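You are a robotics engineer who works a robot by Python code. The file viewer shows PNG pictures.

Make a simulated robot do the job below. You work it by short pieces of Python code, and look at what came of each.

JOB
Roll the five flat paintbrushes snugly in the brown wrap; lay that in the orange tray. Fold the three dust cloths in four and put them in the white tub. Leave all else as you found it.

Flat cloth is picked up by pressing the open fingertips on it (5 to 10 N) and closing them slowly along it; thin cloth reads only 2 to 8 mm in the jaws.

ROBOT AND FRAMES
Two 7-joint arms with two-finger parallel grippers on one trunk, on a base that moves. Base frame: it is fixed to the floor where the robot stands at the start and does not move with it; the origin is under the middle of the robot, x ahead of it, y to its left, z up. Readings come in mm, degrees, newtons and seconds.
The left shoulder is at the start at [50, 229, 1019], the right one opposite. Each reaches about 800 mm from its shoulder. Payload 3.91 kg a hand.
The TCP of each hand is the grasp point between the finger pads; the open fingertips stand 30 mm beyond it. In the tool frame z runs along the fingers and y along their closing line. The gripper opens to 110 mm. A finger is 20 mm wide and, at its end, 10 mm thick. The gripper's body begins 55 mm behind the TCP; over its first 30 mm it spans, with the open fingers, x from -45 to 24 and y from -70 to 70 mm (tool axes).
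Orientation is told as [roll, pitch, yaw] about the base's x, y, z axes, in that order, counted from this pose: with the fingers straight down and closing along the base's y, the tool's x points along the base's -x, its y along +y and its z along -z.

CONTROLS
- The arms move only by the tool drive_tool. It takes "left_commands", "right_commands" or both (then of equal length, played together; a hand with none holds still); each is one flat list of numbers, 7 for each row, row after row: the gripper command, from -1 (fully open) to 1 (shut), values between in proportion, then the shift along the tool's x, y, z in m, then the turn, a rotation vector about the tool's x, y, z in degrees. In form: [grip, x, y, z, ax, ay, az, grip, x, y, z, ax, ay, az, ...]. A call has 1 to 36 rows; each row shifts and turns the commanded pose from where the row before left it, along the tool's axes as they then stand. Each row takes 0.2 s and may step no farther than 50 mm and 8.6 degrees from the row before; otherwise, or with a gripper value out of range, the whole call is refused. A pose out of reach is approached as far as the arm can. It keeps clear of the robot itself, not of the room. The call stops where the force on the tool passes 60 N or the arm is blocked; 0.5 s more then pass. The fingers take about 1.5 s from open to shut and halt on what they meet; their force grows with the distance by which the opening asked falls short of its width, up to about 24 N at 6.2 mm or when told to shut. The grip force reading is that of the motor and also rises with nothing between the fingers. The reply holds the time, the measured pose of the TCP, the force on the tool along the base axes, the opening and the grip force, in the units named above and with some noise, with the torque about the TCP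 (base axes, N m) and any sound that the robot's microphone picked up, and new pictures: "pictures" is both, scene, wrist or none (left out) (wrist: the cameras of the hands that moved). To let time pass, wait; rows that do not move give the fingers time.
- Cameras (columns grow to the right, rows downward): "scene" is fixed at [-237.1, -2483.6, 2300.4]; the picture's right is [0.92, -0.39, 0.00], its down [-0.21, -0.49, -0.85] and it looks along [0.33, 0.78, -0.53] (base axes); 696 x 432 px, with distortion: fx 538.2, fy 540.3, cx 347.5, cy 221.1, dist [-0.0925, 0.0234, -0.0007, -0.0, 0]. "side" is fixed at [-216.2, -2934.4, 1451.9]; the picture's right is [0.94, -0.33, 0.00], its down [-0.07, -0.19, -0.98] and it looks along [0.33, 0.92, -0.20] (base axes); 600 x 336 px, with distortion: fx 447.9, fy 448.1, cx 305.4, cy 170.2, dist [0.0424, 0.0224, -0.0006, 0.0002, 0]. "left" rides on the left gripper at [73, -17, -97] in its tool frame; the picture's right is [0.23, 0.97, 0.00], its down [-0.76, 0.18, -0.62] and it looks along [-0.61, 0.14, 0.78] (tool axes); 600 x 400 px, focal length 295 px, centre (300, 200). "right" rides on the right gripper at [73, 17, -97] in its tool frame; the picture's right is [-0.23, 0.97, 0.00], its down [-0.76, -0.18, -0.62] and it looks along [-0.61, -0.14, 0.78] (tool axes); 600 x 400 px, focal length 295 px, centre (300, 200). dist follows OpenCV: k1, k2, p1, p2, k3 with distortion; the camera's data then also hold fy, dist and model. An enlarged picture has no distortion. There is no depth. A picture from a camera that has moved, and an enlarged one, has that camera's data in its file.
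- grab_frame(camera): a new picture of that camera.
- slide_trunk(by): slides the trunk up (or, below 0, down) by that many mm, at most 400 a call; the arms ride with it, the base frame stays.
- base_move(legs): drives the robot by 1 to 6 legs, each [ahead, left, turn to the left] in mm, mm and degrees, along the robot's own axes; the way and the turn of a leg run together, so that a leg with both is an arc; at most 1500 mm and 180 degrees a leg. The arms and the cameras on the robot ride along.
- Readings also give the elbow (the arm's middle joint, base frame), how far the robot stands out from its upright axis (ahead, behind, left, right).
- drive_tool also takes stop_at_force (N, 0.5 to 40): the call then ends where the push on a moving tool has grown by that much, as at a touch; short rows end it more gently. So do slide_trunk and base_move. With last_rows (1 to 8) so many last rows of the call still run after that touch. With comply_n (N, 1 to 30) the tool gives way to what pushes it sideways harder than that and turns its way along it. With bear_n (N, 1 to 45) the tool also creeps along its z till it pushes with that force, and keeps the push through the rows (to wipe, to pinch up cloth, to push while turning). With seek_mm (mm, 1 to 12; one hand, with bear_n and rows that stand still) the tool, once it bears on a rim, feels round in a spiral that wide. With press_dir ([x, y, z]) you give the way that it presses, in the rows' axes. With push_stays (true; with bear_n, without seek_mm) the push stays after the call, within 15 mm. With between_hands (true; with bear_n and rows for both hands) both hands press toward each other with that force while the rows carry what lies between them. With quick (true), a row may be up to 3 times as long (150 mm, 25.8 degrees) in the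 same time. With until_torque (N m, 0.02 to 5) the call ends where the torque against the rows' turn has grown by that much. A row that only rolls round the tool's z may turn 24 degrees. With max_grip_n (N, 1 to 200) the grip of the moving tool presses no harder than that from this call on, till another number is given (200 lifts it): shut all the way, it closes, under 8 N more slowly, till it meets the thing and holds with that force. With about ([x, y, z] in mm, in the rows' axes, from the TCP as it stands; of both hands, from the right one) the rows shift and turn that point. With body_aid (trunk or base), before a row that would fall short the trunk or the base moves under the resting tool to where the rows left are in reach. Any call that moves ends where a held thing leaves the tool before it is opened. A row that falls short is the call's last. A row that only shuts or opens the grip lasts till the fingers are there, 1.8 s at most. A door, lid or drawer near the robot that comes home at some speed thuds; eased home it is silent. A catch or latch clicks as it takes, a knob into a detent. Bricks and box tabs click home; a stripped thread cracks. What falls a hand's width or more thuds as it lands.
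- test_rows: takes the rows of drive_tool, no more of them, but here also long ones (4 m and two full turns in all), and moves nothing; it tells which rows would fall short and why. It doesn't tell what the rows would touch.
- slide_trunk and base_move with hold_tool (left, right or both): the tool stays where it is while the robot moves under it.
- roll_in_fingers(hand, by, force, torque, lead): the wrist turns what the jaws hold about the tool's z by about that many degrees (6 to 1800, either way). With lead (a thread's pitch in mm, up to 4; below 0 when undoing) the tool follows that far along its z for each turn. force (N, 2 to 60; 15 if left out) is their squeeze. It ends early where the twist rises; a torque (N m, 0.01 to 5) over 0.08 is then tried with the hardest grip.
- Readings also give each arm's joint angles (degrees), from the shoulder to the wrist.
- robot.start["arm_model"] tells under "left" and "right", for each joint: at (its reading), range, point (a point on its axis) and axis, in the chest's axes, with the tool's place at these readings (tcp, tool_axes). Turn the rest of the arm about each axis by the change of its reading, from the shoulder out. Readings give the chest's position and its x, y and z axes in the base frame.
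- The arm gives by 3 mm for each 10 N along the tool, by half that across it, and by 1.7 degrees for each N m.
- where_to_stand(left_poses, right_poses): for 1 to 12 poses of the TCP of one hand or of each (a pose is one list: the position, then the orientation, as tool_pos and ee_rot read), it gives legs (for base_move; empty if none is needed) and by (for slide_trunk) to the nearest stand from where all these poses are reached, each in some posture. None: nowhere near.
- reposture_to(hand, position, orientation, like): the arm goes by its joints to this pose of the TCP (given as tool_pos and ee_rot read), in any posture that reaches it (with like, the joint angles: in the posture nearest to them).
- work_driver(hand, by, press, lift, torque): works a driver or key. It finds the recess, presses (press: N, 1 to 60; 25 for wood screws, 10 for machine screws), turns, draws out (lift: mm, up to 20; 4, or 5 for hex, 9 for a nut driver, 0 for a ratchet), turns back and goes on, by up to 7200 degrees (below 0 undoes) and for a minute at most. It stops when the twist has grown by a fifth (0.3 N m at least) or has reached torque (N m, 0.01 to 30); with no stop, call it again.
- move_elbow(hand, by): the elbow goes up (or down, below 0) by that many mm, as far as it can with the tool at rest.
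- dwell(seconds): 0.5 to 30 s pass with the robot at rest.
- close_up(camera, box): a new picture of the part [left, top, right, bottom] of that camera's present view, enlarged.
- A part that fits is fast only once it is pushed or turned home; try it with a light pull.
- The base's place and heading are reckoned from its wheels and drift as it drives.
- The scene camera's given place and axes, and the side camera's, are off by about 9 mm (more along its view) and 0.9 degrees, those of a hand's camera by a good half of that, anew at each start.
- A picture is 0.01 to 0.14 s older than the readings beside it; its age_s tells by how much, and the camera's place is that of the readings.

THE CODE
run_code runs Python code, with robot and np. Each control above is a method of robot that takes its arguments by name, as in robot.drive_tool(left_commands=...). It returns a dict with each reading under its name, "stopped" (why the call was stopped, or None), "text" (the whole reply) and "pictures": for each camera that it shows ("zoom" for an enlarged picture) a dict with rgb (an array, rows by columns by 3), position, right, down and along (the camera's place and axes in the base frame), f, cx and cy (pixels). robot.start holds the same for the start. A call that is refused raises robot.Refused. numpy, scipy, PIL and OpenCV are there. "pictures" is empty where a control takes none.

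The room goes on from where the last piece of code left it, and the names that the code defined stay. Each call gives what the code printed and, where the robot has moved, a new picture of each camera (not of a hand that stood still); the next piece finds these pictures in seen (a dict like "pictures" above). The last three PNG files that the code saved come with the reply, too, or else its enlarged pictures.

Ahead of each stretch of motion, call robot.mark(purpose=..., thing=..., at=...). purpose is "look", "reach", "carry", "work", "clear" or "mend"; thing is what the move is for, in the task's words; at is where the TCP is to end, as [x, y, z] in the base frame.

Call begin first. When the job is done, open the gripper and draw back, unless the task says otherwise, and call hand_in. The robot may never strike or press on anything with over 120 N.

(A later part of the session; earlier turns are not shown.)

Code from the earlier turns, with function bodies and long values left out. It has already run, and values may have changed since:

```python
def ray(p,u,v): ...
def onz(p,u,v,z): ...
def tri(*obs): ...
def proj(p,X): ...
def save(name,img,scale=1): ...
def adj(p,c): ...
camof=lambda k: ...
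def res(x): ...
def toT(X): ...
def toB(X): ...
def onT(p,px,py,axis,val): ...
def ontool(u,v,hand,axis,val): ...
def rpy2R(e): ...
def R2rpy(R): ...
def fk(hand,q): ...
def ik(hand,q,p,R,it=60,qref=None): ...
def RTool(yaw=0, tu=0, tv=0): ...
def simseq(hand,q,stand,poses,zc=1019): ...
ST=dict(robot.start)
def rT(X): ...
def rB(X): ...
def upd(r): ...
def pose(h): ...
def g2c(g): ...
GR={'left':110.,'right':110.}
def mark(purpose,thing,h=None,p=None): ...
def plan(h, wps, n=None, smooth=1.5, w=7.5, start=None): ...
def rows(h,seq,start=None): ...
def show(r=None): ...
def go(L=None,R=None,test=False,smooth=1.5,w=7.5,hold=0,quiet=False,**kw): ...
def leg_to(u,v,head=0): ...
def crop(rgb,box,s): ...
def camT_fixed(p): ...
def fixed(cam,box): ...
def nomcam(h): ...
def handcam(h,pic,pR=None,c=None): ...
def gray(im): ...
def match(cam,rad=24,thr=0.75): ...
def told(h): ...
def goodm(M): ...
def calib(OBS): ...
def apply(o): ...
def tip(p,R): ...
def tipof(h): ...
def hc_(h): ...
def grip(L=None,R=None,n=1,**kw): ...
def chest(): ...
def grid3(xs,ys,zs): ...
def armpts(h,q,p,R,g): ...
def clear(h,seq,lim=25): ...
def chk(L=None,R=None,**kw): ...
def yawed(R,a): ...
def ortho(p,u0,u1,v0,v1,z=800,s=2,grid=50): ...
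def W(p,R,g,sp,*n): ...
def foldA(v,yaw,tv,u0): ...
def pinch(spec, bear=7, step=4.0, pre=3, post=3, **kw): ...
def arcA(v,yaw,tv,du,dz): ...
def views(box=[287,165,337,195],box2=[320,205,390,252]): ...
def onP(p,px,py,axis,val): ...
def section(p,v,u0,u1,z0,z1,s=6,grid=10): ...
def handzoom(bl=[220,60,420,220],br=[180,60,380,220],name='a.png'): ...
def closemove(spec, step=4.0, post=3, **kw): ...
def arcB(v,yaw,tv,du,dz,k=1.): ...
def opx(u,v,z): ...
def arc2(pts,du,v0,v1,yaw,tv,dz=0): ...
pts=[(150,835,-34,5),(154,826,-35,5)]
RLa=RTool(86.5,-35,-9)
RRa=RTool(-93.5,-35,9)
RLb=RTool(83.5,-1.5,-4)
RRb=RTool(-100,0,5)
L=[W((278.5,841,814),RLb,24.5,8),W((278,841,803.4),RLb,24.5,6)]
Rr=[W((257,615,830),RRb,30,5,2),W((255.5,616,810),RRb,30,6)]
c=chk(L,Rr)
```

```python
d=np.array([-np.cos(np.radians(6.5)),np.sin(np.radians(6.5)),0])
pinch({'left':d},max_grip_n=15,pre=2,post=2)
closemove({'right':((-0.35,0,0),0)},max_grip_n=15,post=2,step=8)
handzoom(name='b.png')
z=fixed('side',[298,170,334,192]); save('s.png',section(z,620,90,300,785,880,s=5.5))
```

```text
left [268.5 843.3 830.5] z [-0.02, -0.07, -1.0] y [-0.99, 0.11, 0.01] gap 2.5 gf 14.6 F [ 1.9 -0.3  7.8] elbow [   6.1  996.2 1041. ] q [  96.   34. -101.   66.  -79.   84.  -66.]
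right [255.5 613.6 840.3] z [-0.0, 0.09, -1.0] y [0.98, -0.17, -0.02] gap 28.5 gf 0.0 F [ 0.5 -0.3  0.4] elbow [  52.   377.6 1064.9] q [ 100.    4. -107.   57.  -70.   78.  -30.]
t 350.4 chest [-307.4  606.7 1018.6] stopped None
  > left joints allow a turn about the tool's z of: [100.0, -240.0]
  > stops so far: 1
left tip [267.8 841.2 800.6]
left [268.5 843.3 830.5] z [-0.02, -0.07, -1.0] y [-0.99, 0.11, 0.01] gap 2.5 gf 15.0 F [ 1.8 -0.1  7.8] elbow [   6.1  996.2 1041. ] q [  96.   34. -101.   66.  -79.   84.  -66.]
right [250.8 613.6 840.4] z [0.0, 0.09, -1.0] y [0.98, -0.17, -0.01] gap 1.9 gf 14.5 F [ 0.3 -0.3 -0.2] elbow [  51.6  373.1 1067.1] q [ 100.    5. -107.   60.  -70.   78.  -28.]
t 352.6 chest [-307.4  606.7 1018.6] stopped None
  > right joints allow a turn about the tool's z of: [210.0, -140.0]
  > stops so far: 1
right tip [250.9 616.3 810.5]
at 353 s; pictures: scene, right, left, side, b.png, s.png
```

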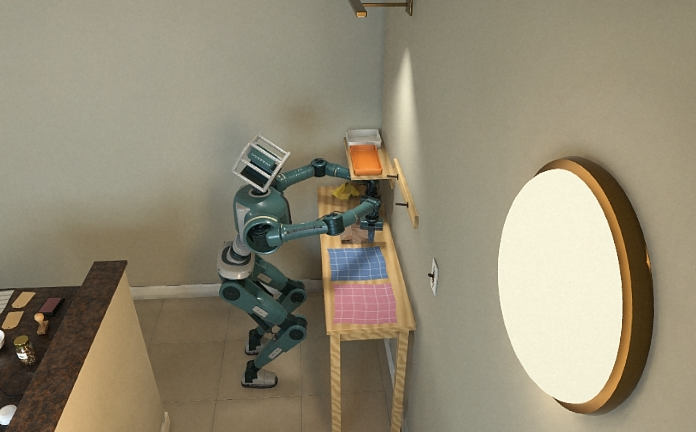

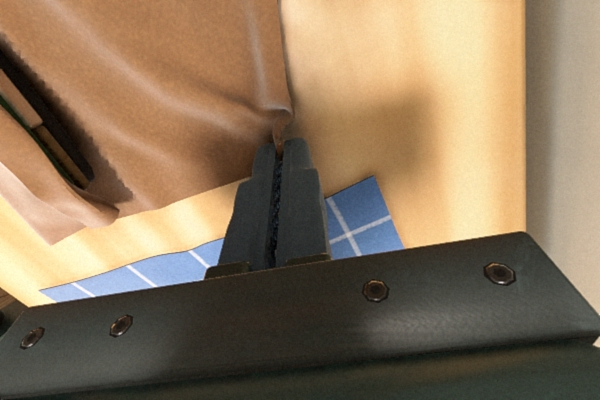

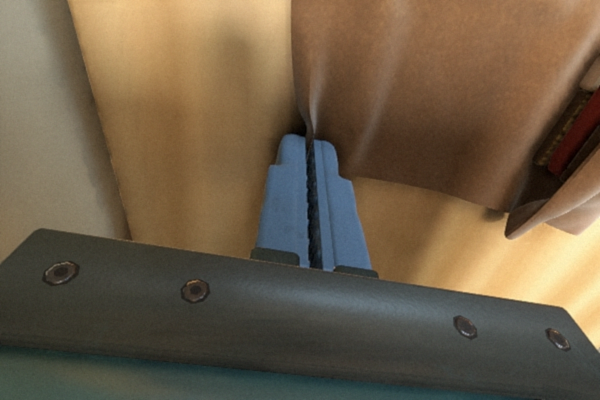

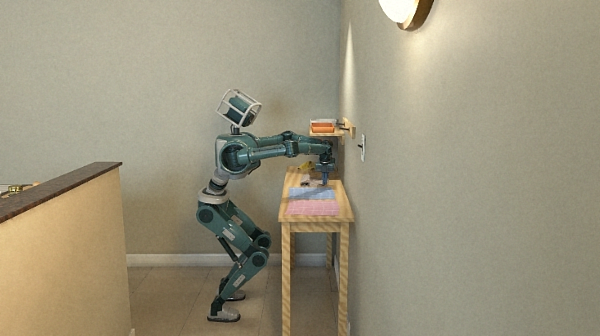

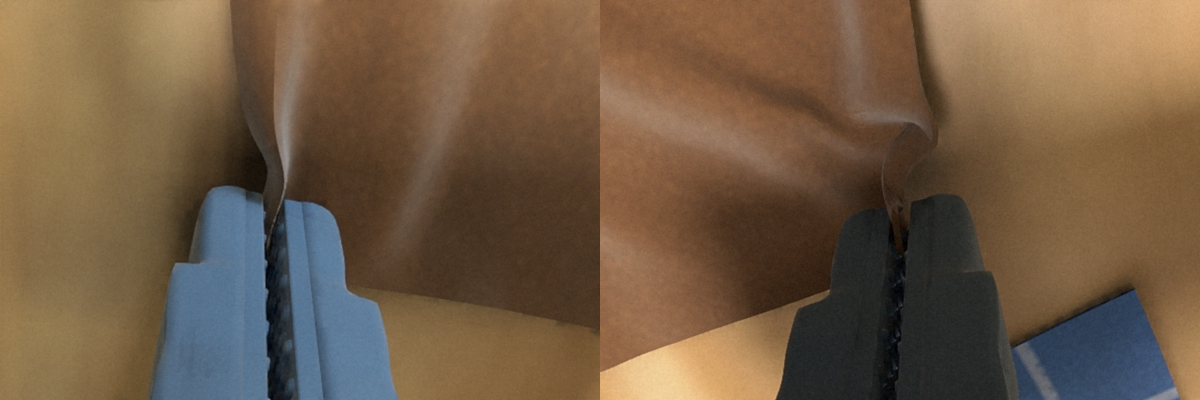

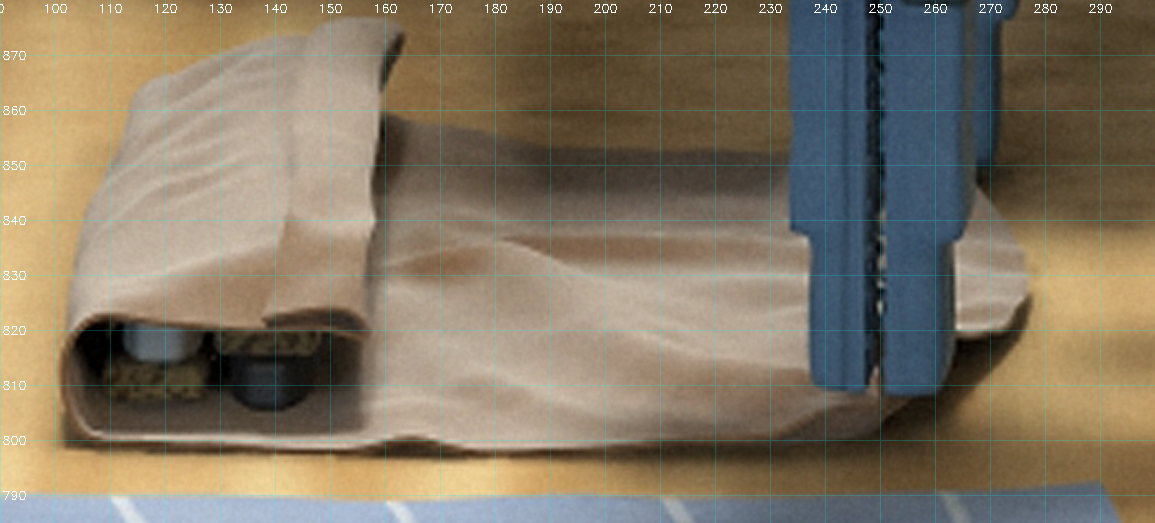

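```python
ptsR=[(246,822,12,10),(226,846,26,14),(196,866,37,14),(158,877,38,14),(118,876,36,14),(92,859,32,12),(82,836,28,10)]
ptsL=[(262,818,12,10),(240,844,26,14),(207,866,37,14),(166,878,38,14),(122,878,36,14),(94,861,32,12),(82,838,28,10)]
L=[W((u,841.5+(861-841.5)*(i+1)/7,z),RTool(83.5+3*(i+1)/7,t,-7),0,sp) for i,(u,z,t,sp) in enumerate(ptsL)]
Rr=[W((u,616+(630-616)*(i+1)/7,z),RTool(-100+6*(i+1)/7,t,7),0,sp) for i,(u,z,t,sp) in enumerate(ptsR)]
c=chk(L,Rr)
if c>4:
    mark('work','brown wrap','left',L[-1][0])
    go(L,Rr)
    z=fixed('side',[292,168,326,192]); save('s.png',section(z,625,30,210,785,890,s=6))
    z3=fixed('scene',[328,210,372,252]); save('s2.png',z3['rgb'],1.3)
```

```text
21 rows every row is in reach
left clear {('fore', 'shelf'): (17, 3), ('wrist', 'shelf'): (9, 5)} ikerr 0 q end [ 104.   80. -102.  140. -108.   69.  -32.]
right clear {} ikerr 0 q end [ 120.   11. -113.  124. -104.   65.   29.]
between hands (38, 'cam', 'cam', 0)
left [ 67.  865.2 860.7] z [0.46, -0.12, -0.88] y [-0.88, 0.06, -0.47] gap 2.2 gf 13.8 F [ 0.2 -0.6 -0.1] elbow [-192.1 1139.3 1027.9] q [  99.   81.  -98.  140. -109.   69.  -32.]
right [ 68.6 626.7 862. ] z [0.46, 0.12, -0.88] y [0.89, -0.07, 0.46] gap 1.9 gf 14.0 F [0.6 0.  0.1] elbow [  16.8  337.9 1165. ] q [ 120.   11. -113.  123. -104.   64.   29.]
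t 357.4 chest [-306.9  606.8 1019.6] stopped None
  > left joints allow a turn about the tool's z of: [140.0, -200.0]
  > right joints allow a turn about the tool's z of: [150.0, -200.0]
  > stops so far: 1
at 357 s; pictures: scene, right, left, side, s.png, s2.png
```

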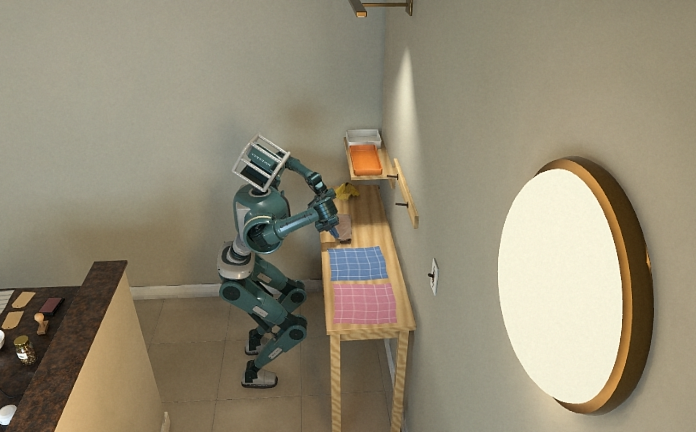

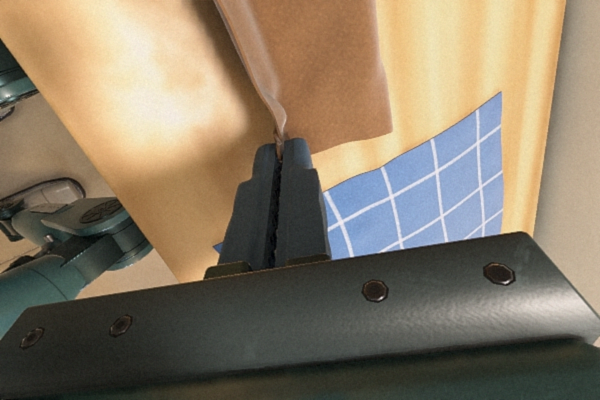

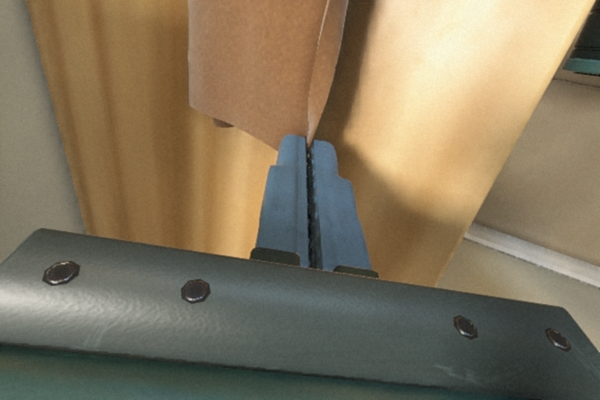

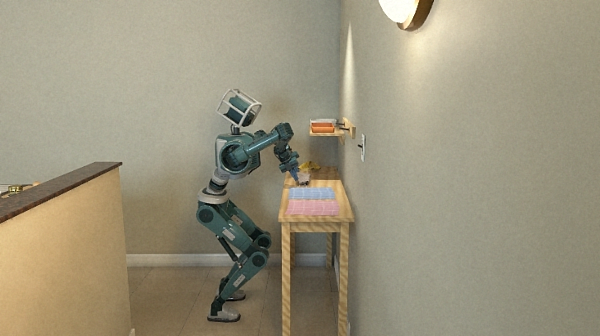

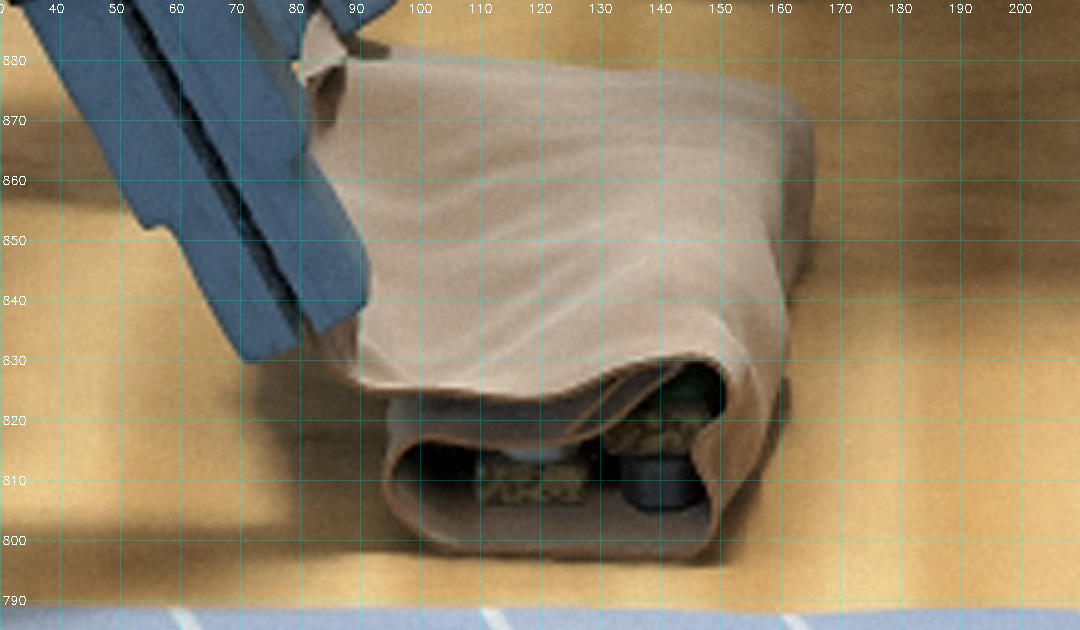

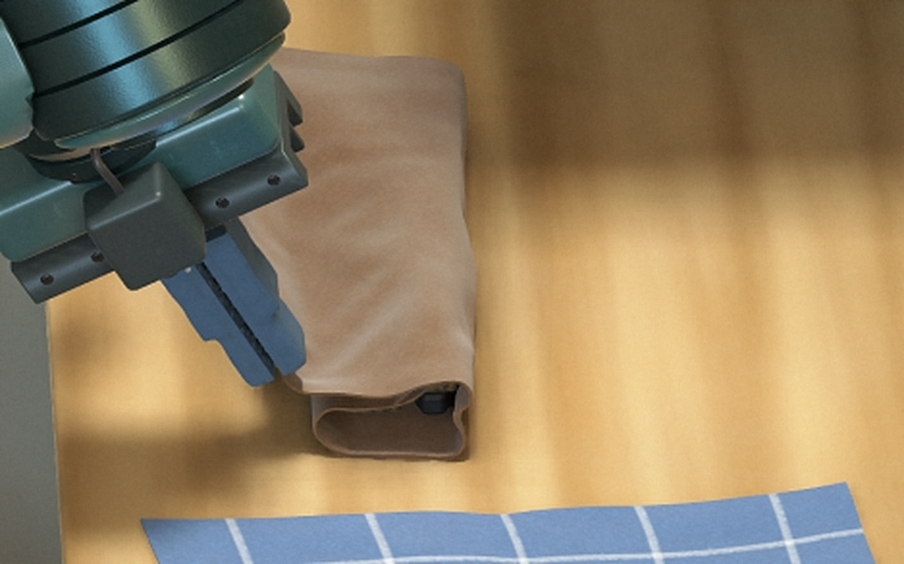

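```python
L=[W((78,861,822),RTool(86.5,22,-7),0,6),W((80,861,808),RTool(86.5,12,-6),0,6)]
Rr=[W((80,630,820),RTool(-94,22,7),0,6),W((82,630,806.5),RTool(-94,12,6),0,6)]
c=chk(L,Rr)
if c>4:
    mark('work','brown wrap','left',L[-1][0])
    go(L,Rr,stop_at_force=5)
    z=fixed('side',[292,168,326,192]); save('s.png',section(z,625,30,210,785,890,s=6))
    z3=fixed('scene',[328,210,372,252]); save('s2.png',z3['rgb'],1.3)
    cl=hc_('left');cr=hc_('right')
    save('b.png',np.hstack([ortho(cl,40,200,780,900,z=815,s=5,grid=20),ortho(cr,40,200,590,710,z=815,s=5,grid=20)]))
```

```text
7 rows every row is in reach
left clear {} ikerr 0 q end [ 99.  72. -99. 129. -95.  76. -37.]
right clear {} ikerr 0 q end [ 113.   13. -112.  113.  -88.   62.   12.]
between hands (47, 'cam', 'cam', 6)
left [ 73.7 863.8 836.5] z [0.2, -0.11, -0.97] y [-0.98, 0.06, -0.21] gap 2.2 gf 13.7 F [ 0.1 -0.6  0. ] elbow [-147.7 1126.  1038. ] q [ 101.   72. -102.  129.  -95.   75.  -37.]
right [ 75.5 627.2 836.2] z [0.21, 0.11, -0.97] y [0.98, -0.06, 0.2] gap 1.9 gf 14.7 F [0.2 0.3 0.8] elbow [  30.4  326.  1130.9] q [ 113.   14. -112.  114.  -89.   62.   12.]
t 359.2 chest [-306.7  606.9 1019.8] stopped None
  > left joints allow a turn about the tool's z of: [130.0, -200.0]
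  > right joints allow a turn about the tool's z of: [160.0, -180.0]
  > stops so far: 1
at 359 s; pictures: scene, right, left, side, s.png, s2.png, b.png
```

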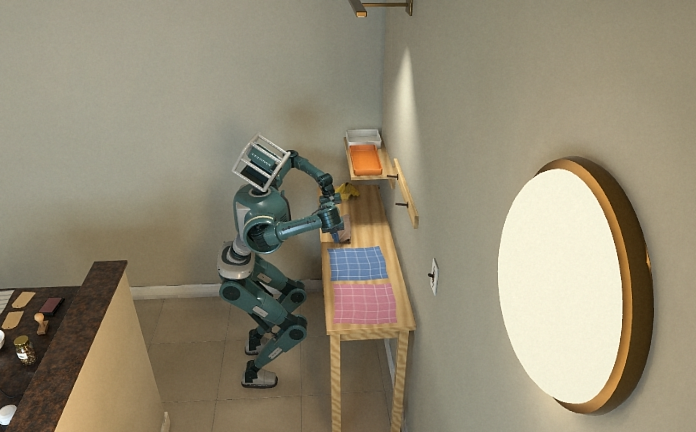

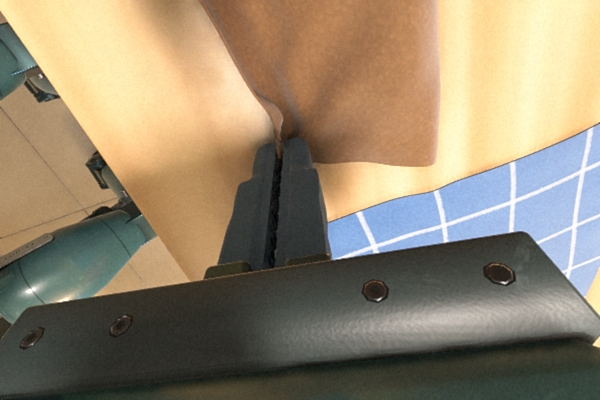

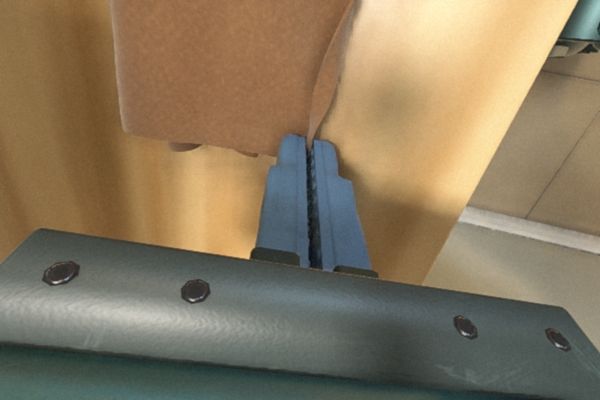

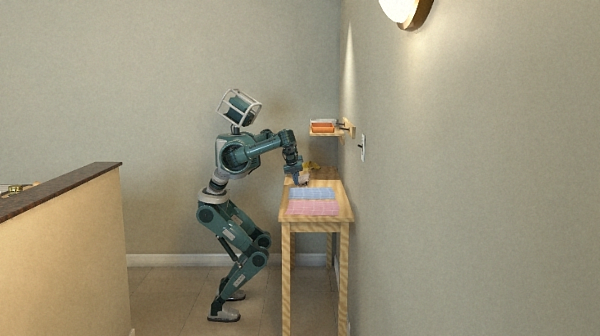

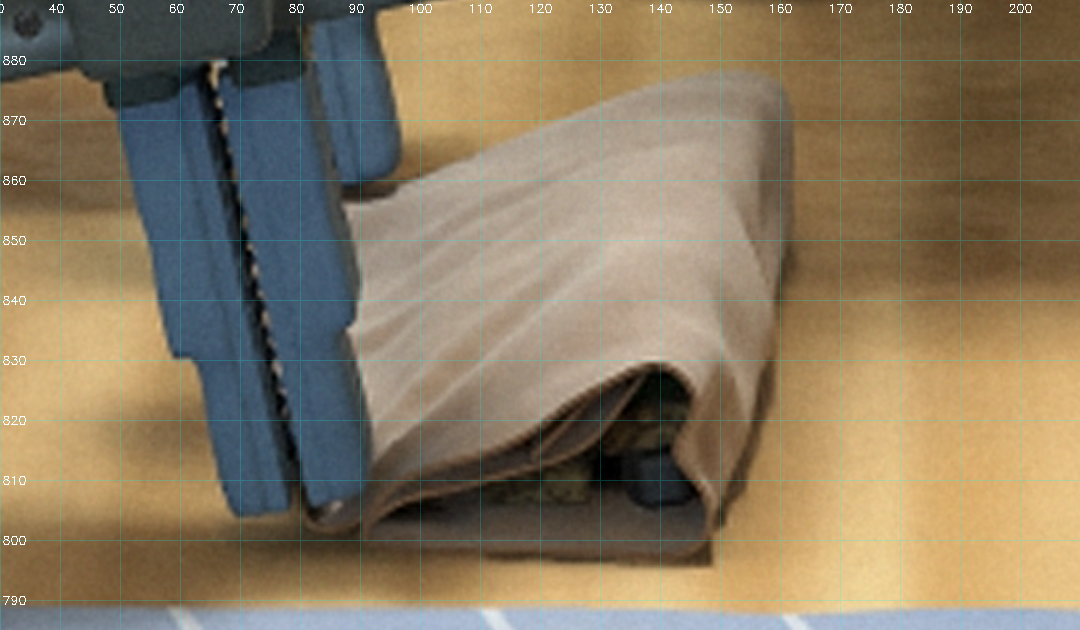

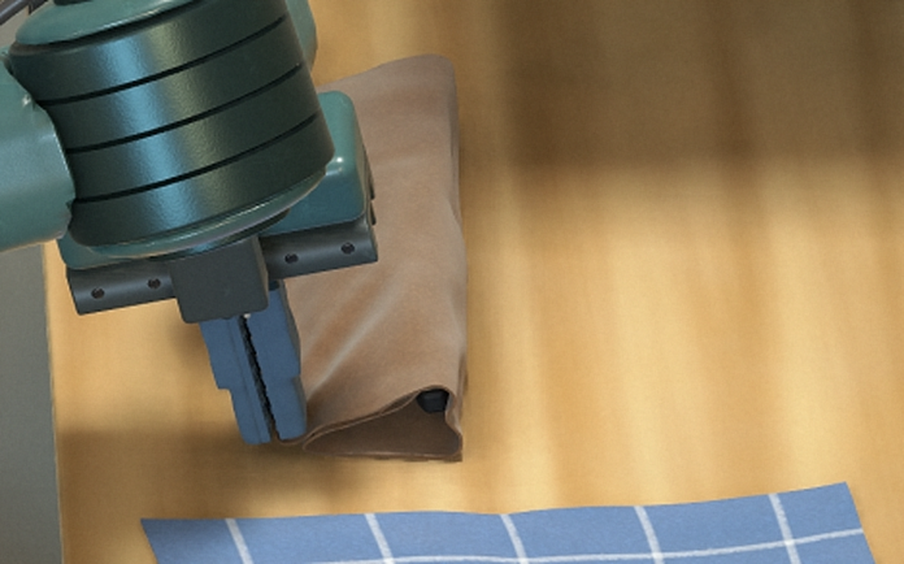

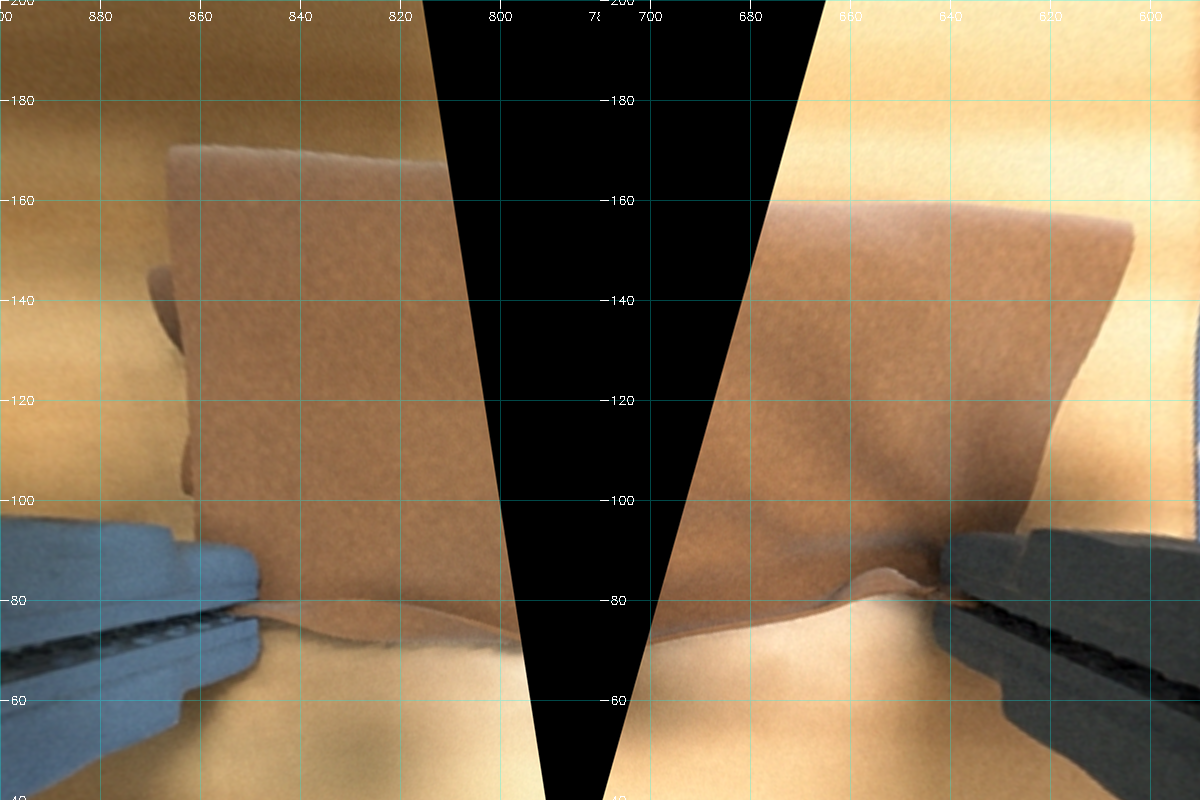

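```python
RLk=RTool(86.5,15,-4); RRk=RTool(-93.5,15,4)
def padW(un,zn,g,v,R,sp,*n,tu=15):
    return W((un+g/2*np.cos(np.radians(tu)),v,zn+g/2*np.sin(np.radians(tu))),R,g,sp,*n)
L=[padW(77,809,14,860,RLk,5,2),padW(76,815,46,855,RLk,5,4),padW(76,808,46,853,RLk,5)]
Rr=[padW(78,808,14,630,RRk,5,2),padW(76,814,38,629,RRk,5,4),padW(76,807,38,629,RRk,5)]
c=chk(L,Rr)
if c>4:
    mark('reach','rolled wrap','left',L[-1][0])
    go(L,Rr,stop_at_force=6)
    z=fixed('side',[292,168,326,192]); save('s.png',section(z,625,30,210,785,890,s=6))
    handzoom([180,40,450,220],[150,40,420,220])
```

```text
9 rows every row is in reach
left clear {} ikerr 0 q end [ 102.   68. -102.  128.  -98.   75.  -33.]
right clear {} ikerr 0 q end [ 114.   12. -112.  112.  -90.   64.   13.]
between hands (30, 'cam', 'cam', 8)
left [ 91.3 855.  843.2] z [0.26, -0.07, -0.96] y [-0.96, 0.06, -0.27] gap 45.6 gf 0.0 F [-0.2 -0.5  0.1] elbow [-129.9 1118.2 1041.8] q [ 101.   68. -101.  128.  -99.   76.  -33.]
right [ 87.3 626.3 840.8] z [0.26, 0.07, -0.96] y [0.97, -0.06, 0.25] gap 37.8 gf 0.1 F [ 0.2  0.2 -0.1] elbow [  28.8  333.6 1137.1] q [ 114.   12. -112.  112.  -90.   64.   12.]
t 361.5 chest [-306.8  606.8 1019.8] stopped None
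  > left joints allow a turn about the tool's z of: [140.0, -200.0]
  > right joints allow a turn about the tool's z of: [160.0, -180.0]
  > stops so far: 1
at 362 s; pictures: scene, right, left, side, s.png, a.png
```

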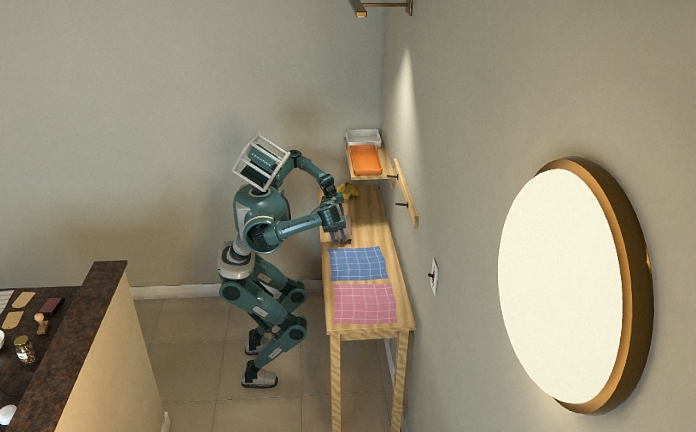

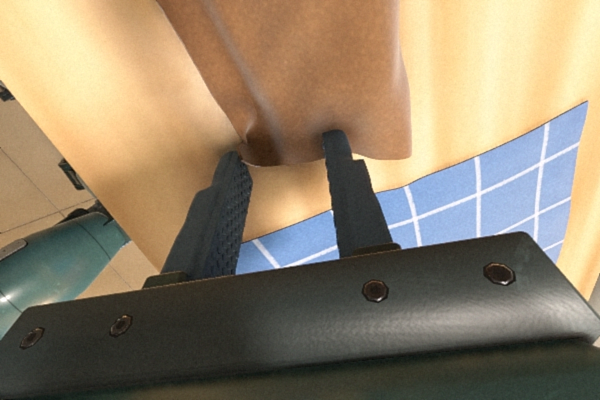

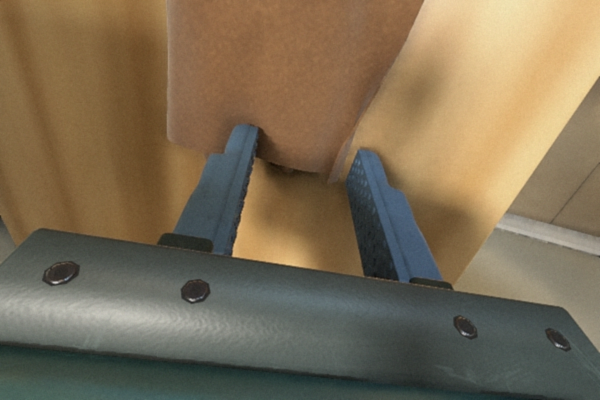

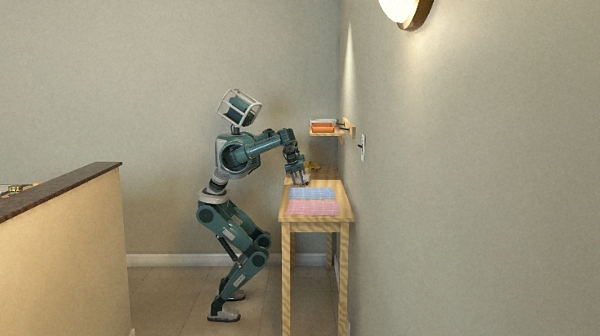

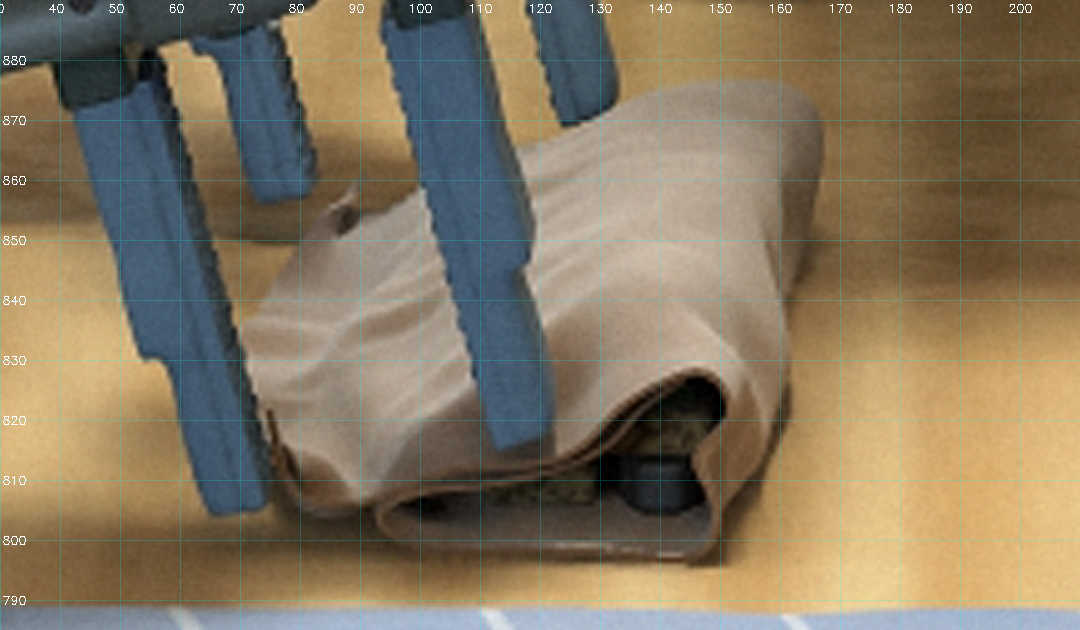

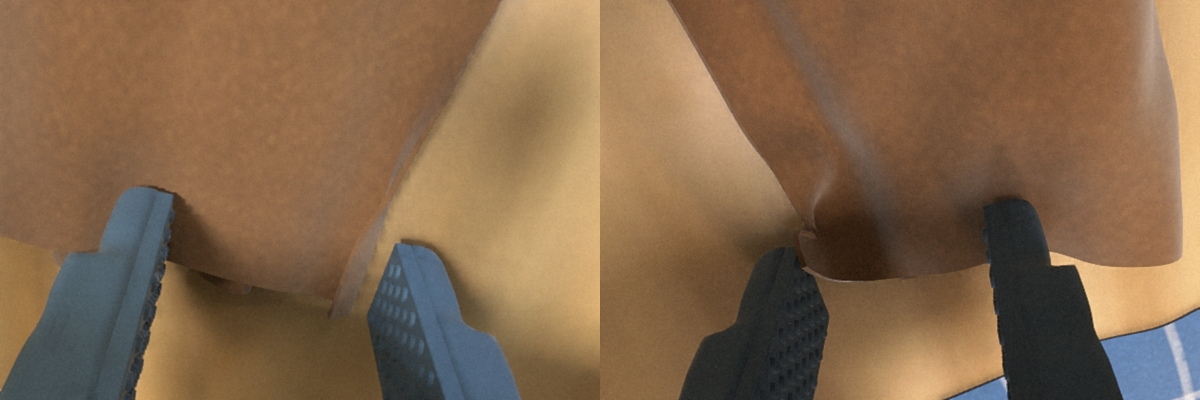

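```python
L=[padW(77,801.2,46,853,RLk,3)];Rr=[padW(77,800.5,38,629,RRk,3)]
go(L,Rr,stop_at_force=6,quiet=True); print(tipof('left'),tipof('right'),ST['left_contact_force'],ST['right_contact_force'])
z=fixed('side',[292,168,326,192]); save('s.png',section(z,625,30,210,785,890,s=6))
handzoom([180,40,450,220],[150,40,420,220])
```

```text
[ 98.7 853.6 808.7] [ 94.9 628.  806.7] [0.3, 0.7, 5.0] [-0.5, -2.4, 3.1]
at 363 s; pictures: scene, right, left, side, s.png, a.png
```

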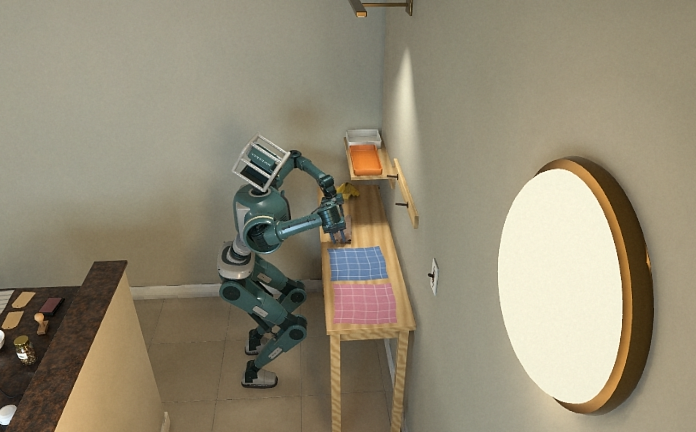

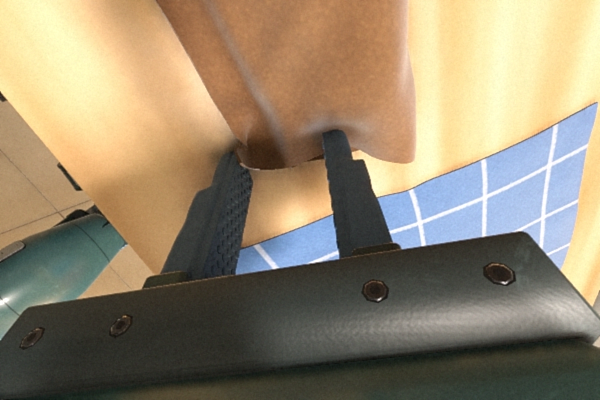

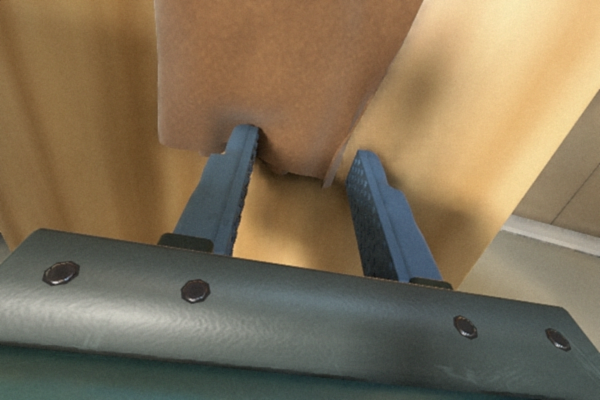

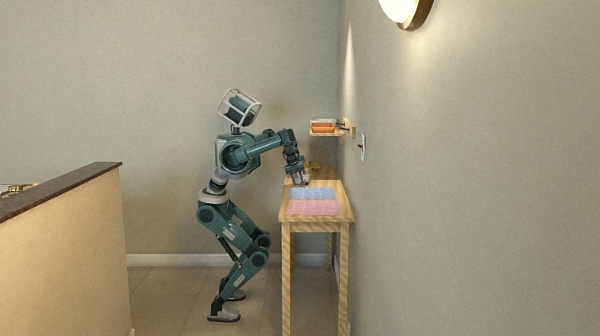

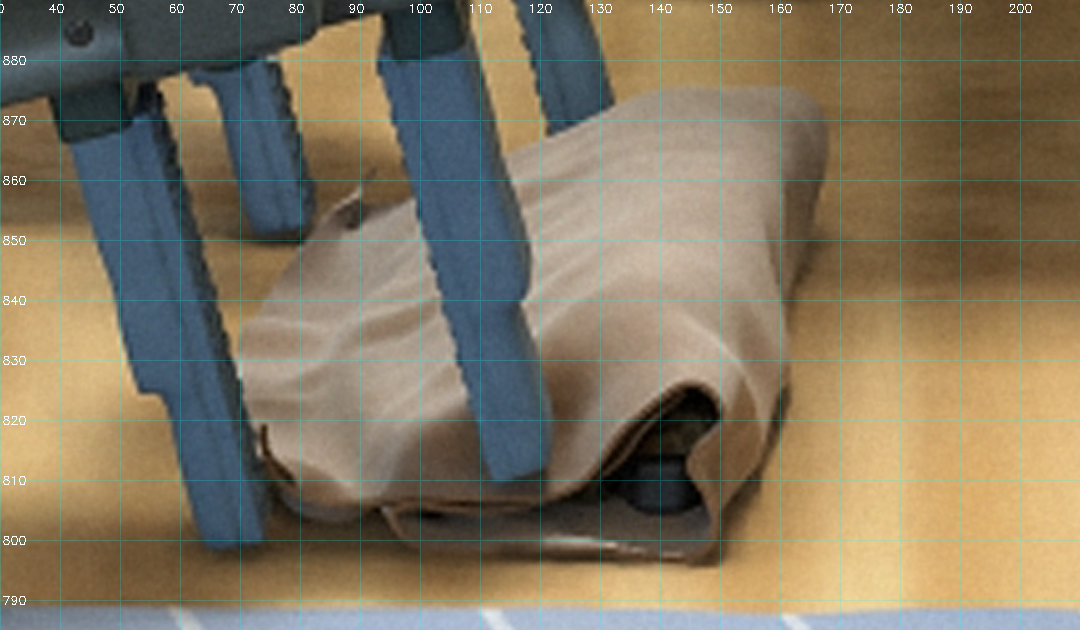

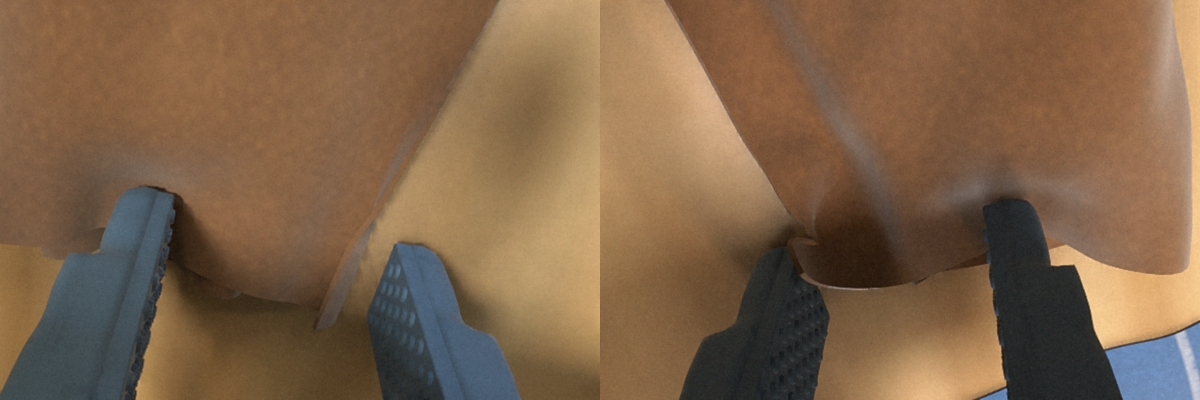

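```python
def scoop(h,yaw,tv,pts):
    s=[]
    for tu,un,v,zn,g,gc in pts:
        R=RTool(yaw,tu,tv);s.append((tip((un+g/2*np.cos(np.radians(tu)),v,zn+g/2*np.sin(np.radians(tu))),R),R,gc))
    return s
SL=scoop('left',86.5,-4,[(14.5,82,853.6,802.7,40.5,40.5),(13.5,87,853.6,802.5,35.5,35.5),(12.5,92,853.6,802.4,30.5,30.5),(11.5,96.5,853.6,802.3,26,26),(10.5,100.5,853.6,802.3,22,22),(10,104,853.6,802.6,18.5,18.5),(10,107.5,853.6,803.1,15,15),(10,110.5,853.6,803.6,11.5,11.5),(10,111.5,853.6,804,10,0)])
SR=scoop('right',-93.5,4,[(14.5,80,627.5,801.8,34.5,34.5),(13.5,83.5,627,801.6,31,31),(12.5,87,627,801.5,27.5,27.5),(11.5,90,627,801.4,24.3,24.3),(10.5,93,627,801.4,21.1,21.1),(10,96,627,801.7,17.9,17.9),(10,99,627,802.2,14.7,14.7),(10,102,627,802.7,11.5,11.5),(10,103,627,803.1,10,0)])
SL+=[SL[-1]]*3;SR+=[SR[-1]]*3
mark('work','rolled wrap','left',SL[-1][0])
r=upd(robot.drive_tool(left_commands=rows('left',SL),right_commands=rows('right',SR),max_grip_n=22));GR['left']=GR['right']=0;show(r)
print(tipof('left'),tipof('right'))
z=fixed('side',[292,168,326,192]); save('s.png',section(z,625,30,210,785,890,s=6))
handzoom([180,40,450,220],[150,40,420,220])
z3=fixed('scene',[328,210,372,252]); save('s2.png',z3['rgb'],1.3)
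```

```text
left [111.5 855.4 833.4] z [0.17, -0.07, -0.98] y [-0.98, 0.06, -0.18] gap 4.0 gf 24.1 F [ 0.3 -0.5  2. ] elbow [-108.7 1107.5 1040.8] q [ 100.   64. -101.  120.  -94.   76.  -38.]
right [103.  625.2 832.9] z [0.17, 0.07, -0.98] y [0.98, -0.06, 0.17] gap 4.3 gf 7.2 F [ 0.  -0.1  1.3] elbow [  33.7  332.  1125. ] q [ 111.   12. -112.  106.  -84.   64.    4.]
t 370.1 chest [-307.   606.8 1019.8] stopped None
  > left joints allow a turn about the tool's z of: [130.0, -210.0]
  > right joints allow a turn about the tool's z of: [170.0, -170.0]
  > stops so far: 1
[116.6 853.2 804. ] [108.2 627.3 803.4]
at 371 s; pictures: scene, right, left, side, s.png, a.png, s2.png
```

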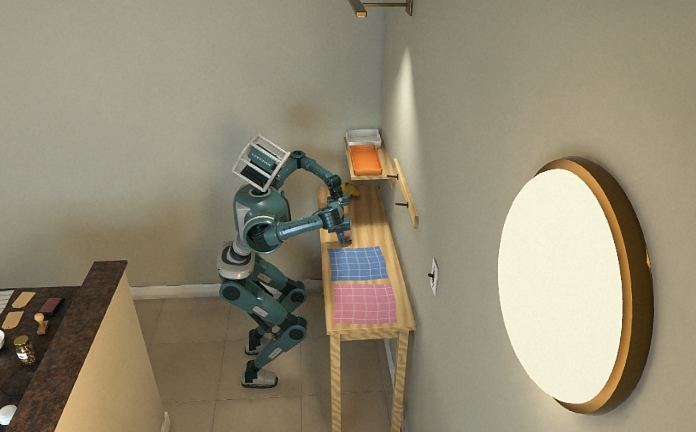

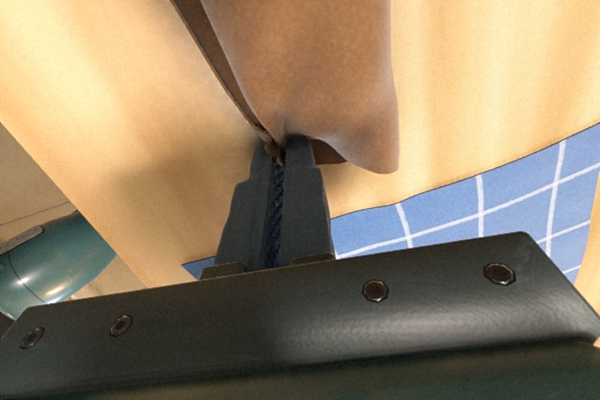

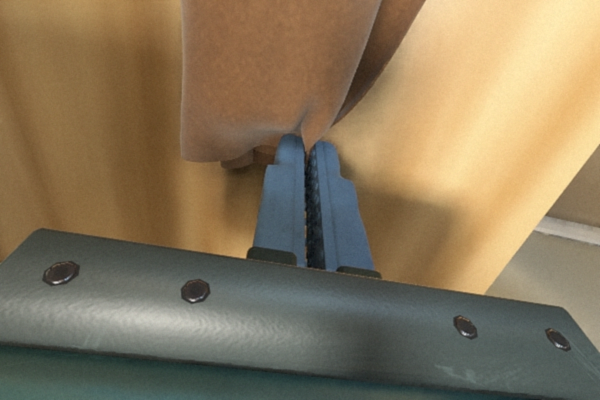

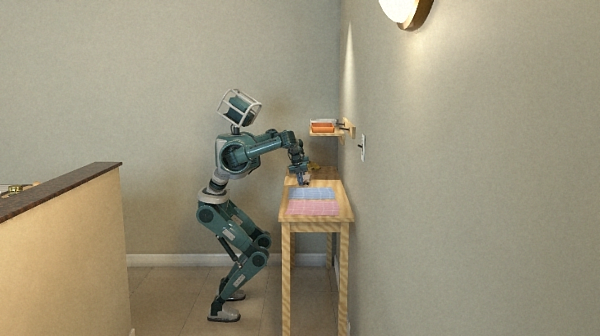

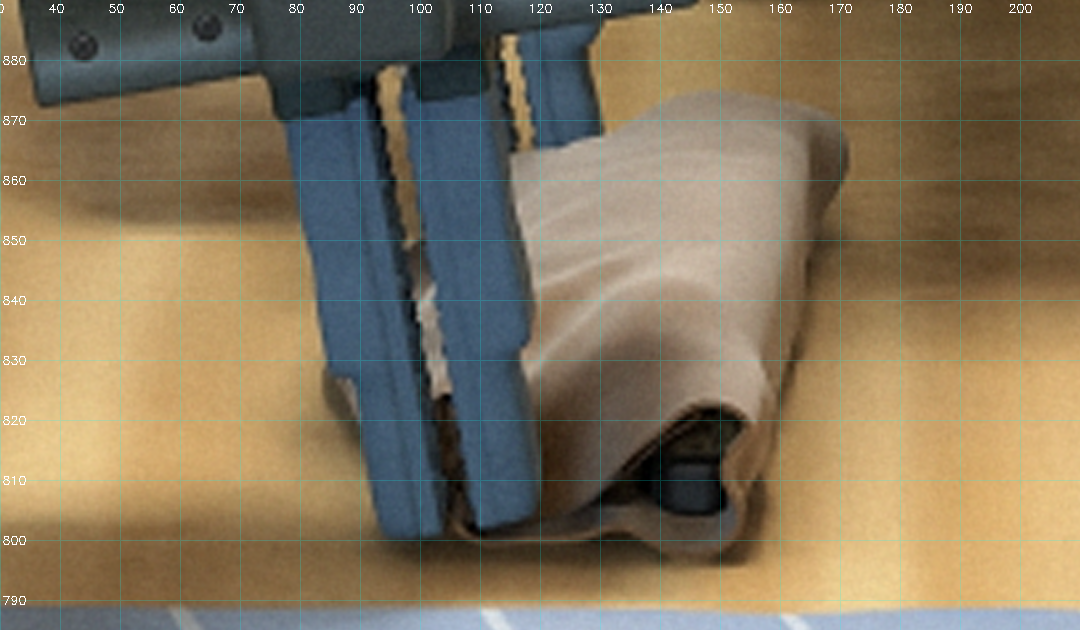

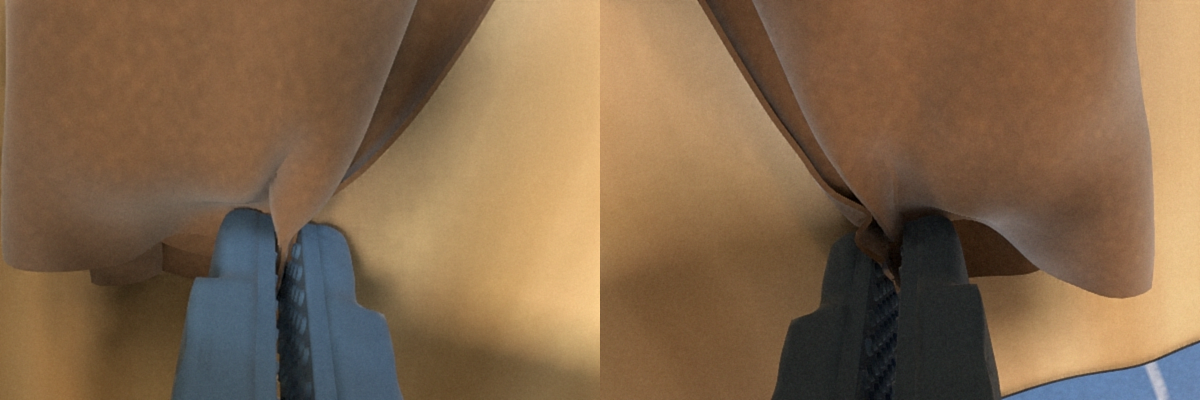

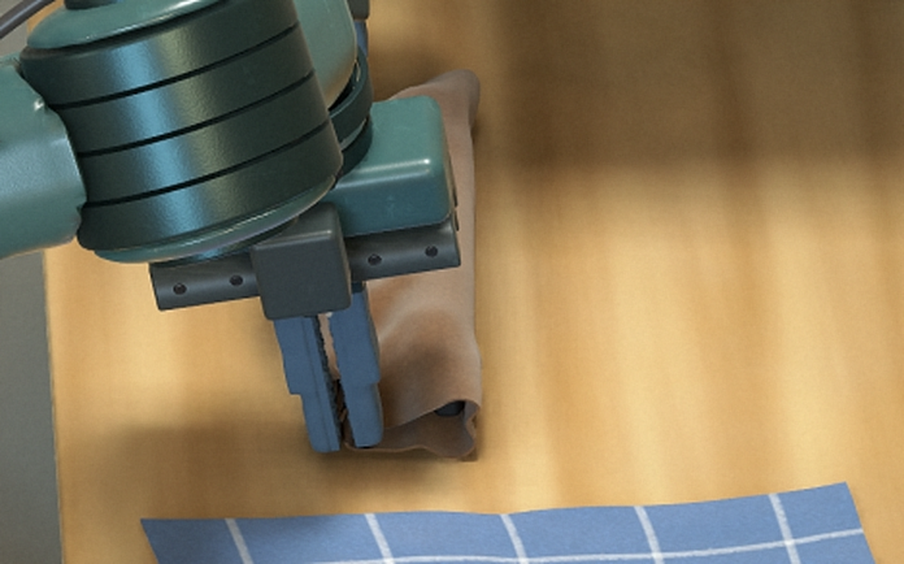

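```python
RLk=RTool(86.5,10,-4); RRk=RTool(-93.5,10,4)
L=[W((116.6,853.2,804),RLk,0,3,2),W((116,853,826),RLk,0,4)];Rr=[W((108.2,627.3,803.4),RRk,0,3,2),W((109,627.5,825),RRk,0,4)]
c=chk(L,Rr)
if c>4:
    mark('carry','rolled wrap','left',L[-1][0])
    go(L,Rr,max_grip_n=200)
    z=fixed('side',[292,168,326,192]); save('s.png',section(z,625,30,210,785,890,s=6))
    handzoom([180,40,450,220],[150,40,420,220])
    z3=fixed('scene',[328,210,372,252]); save('s2.png',z3['rgb'],1.3)
```

```text
10 rows every row is in reach
left clear {} ikerr 0 q end [ 102.   64. -100.  120.  -91.   79.  -38.]
right clear {} ikerr 0 q end [ 113.   13. -110.  106.  -82.   66.    3.]
between hands (31, 'cam', 'cam', 9)
left [110.9 855.7 854.8] z [0.17, -0.07, -0.98] y [-0.98, 0.06, -0.18] gap 4.0 gf 23.9 F [ 0.3 -0.4 -0.5] elbow [-109.5 1107.  1047. ] q [102.  64. -99. 120. -91.  79. -38.]
right [102.8 626.1 853.8] z [0.17, 0.07, -0.98] y [0.98, -0.06, 0.17] gap 4.0 gf 6.1 F [ 0.6  0.1 -0.4] elbow [  29.4  328.7 1134. ] q [ 113.   13. -110.  106.  -82.   66.    3.]
t 373.0 chest [-306.8  606.8 1019.8] stopped None
  > left joints allow a turn about the tool's z of: [130.0, -210.0]
  > right joints allow a turn about the tool's z of: [200.0, -170.0]
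  > stops so far: 1
at 373 s; pictures: scene, right, left, side, s.png, a.png, s2.png
```

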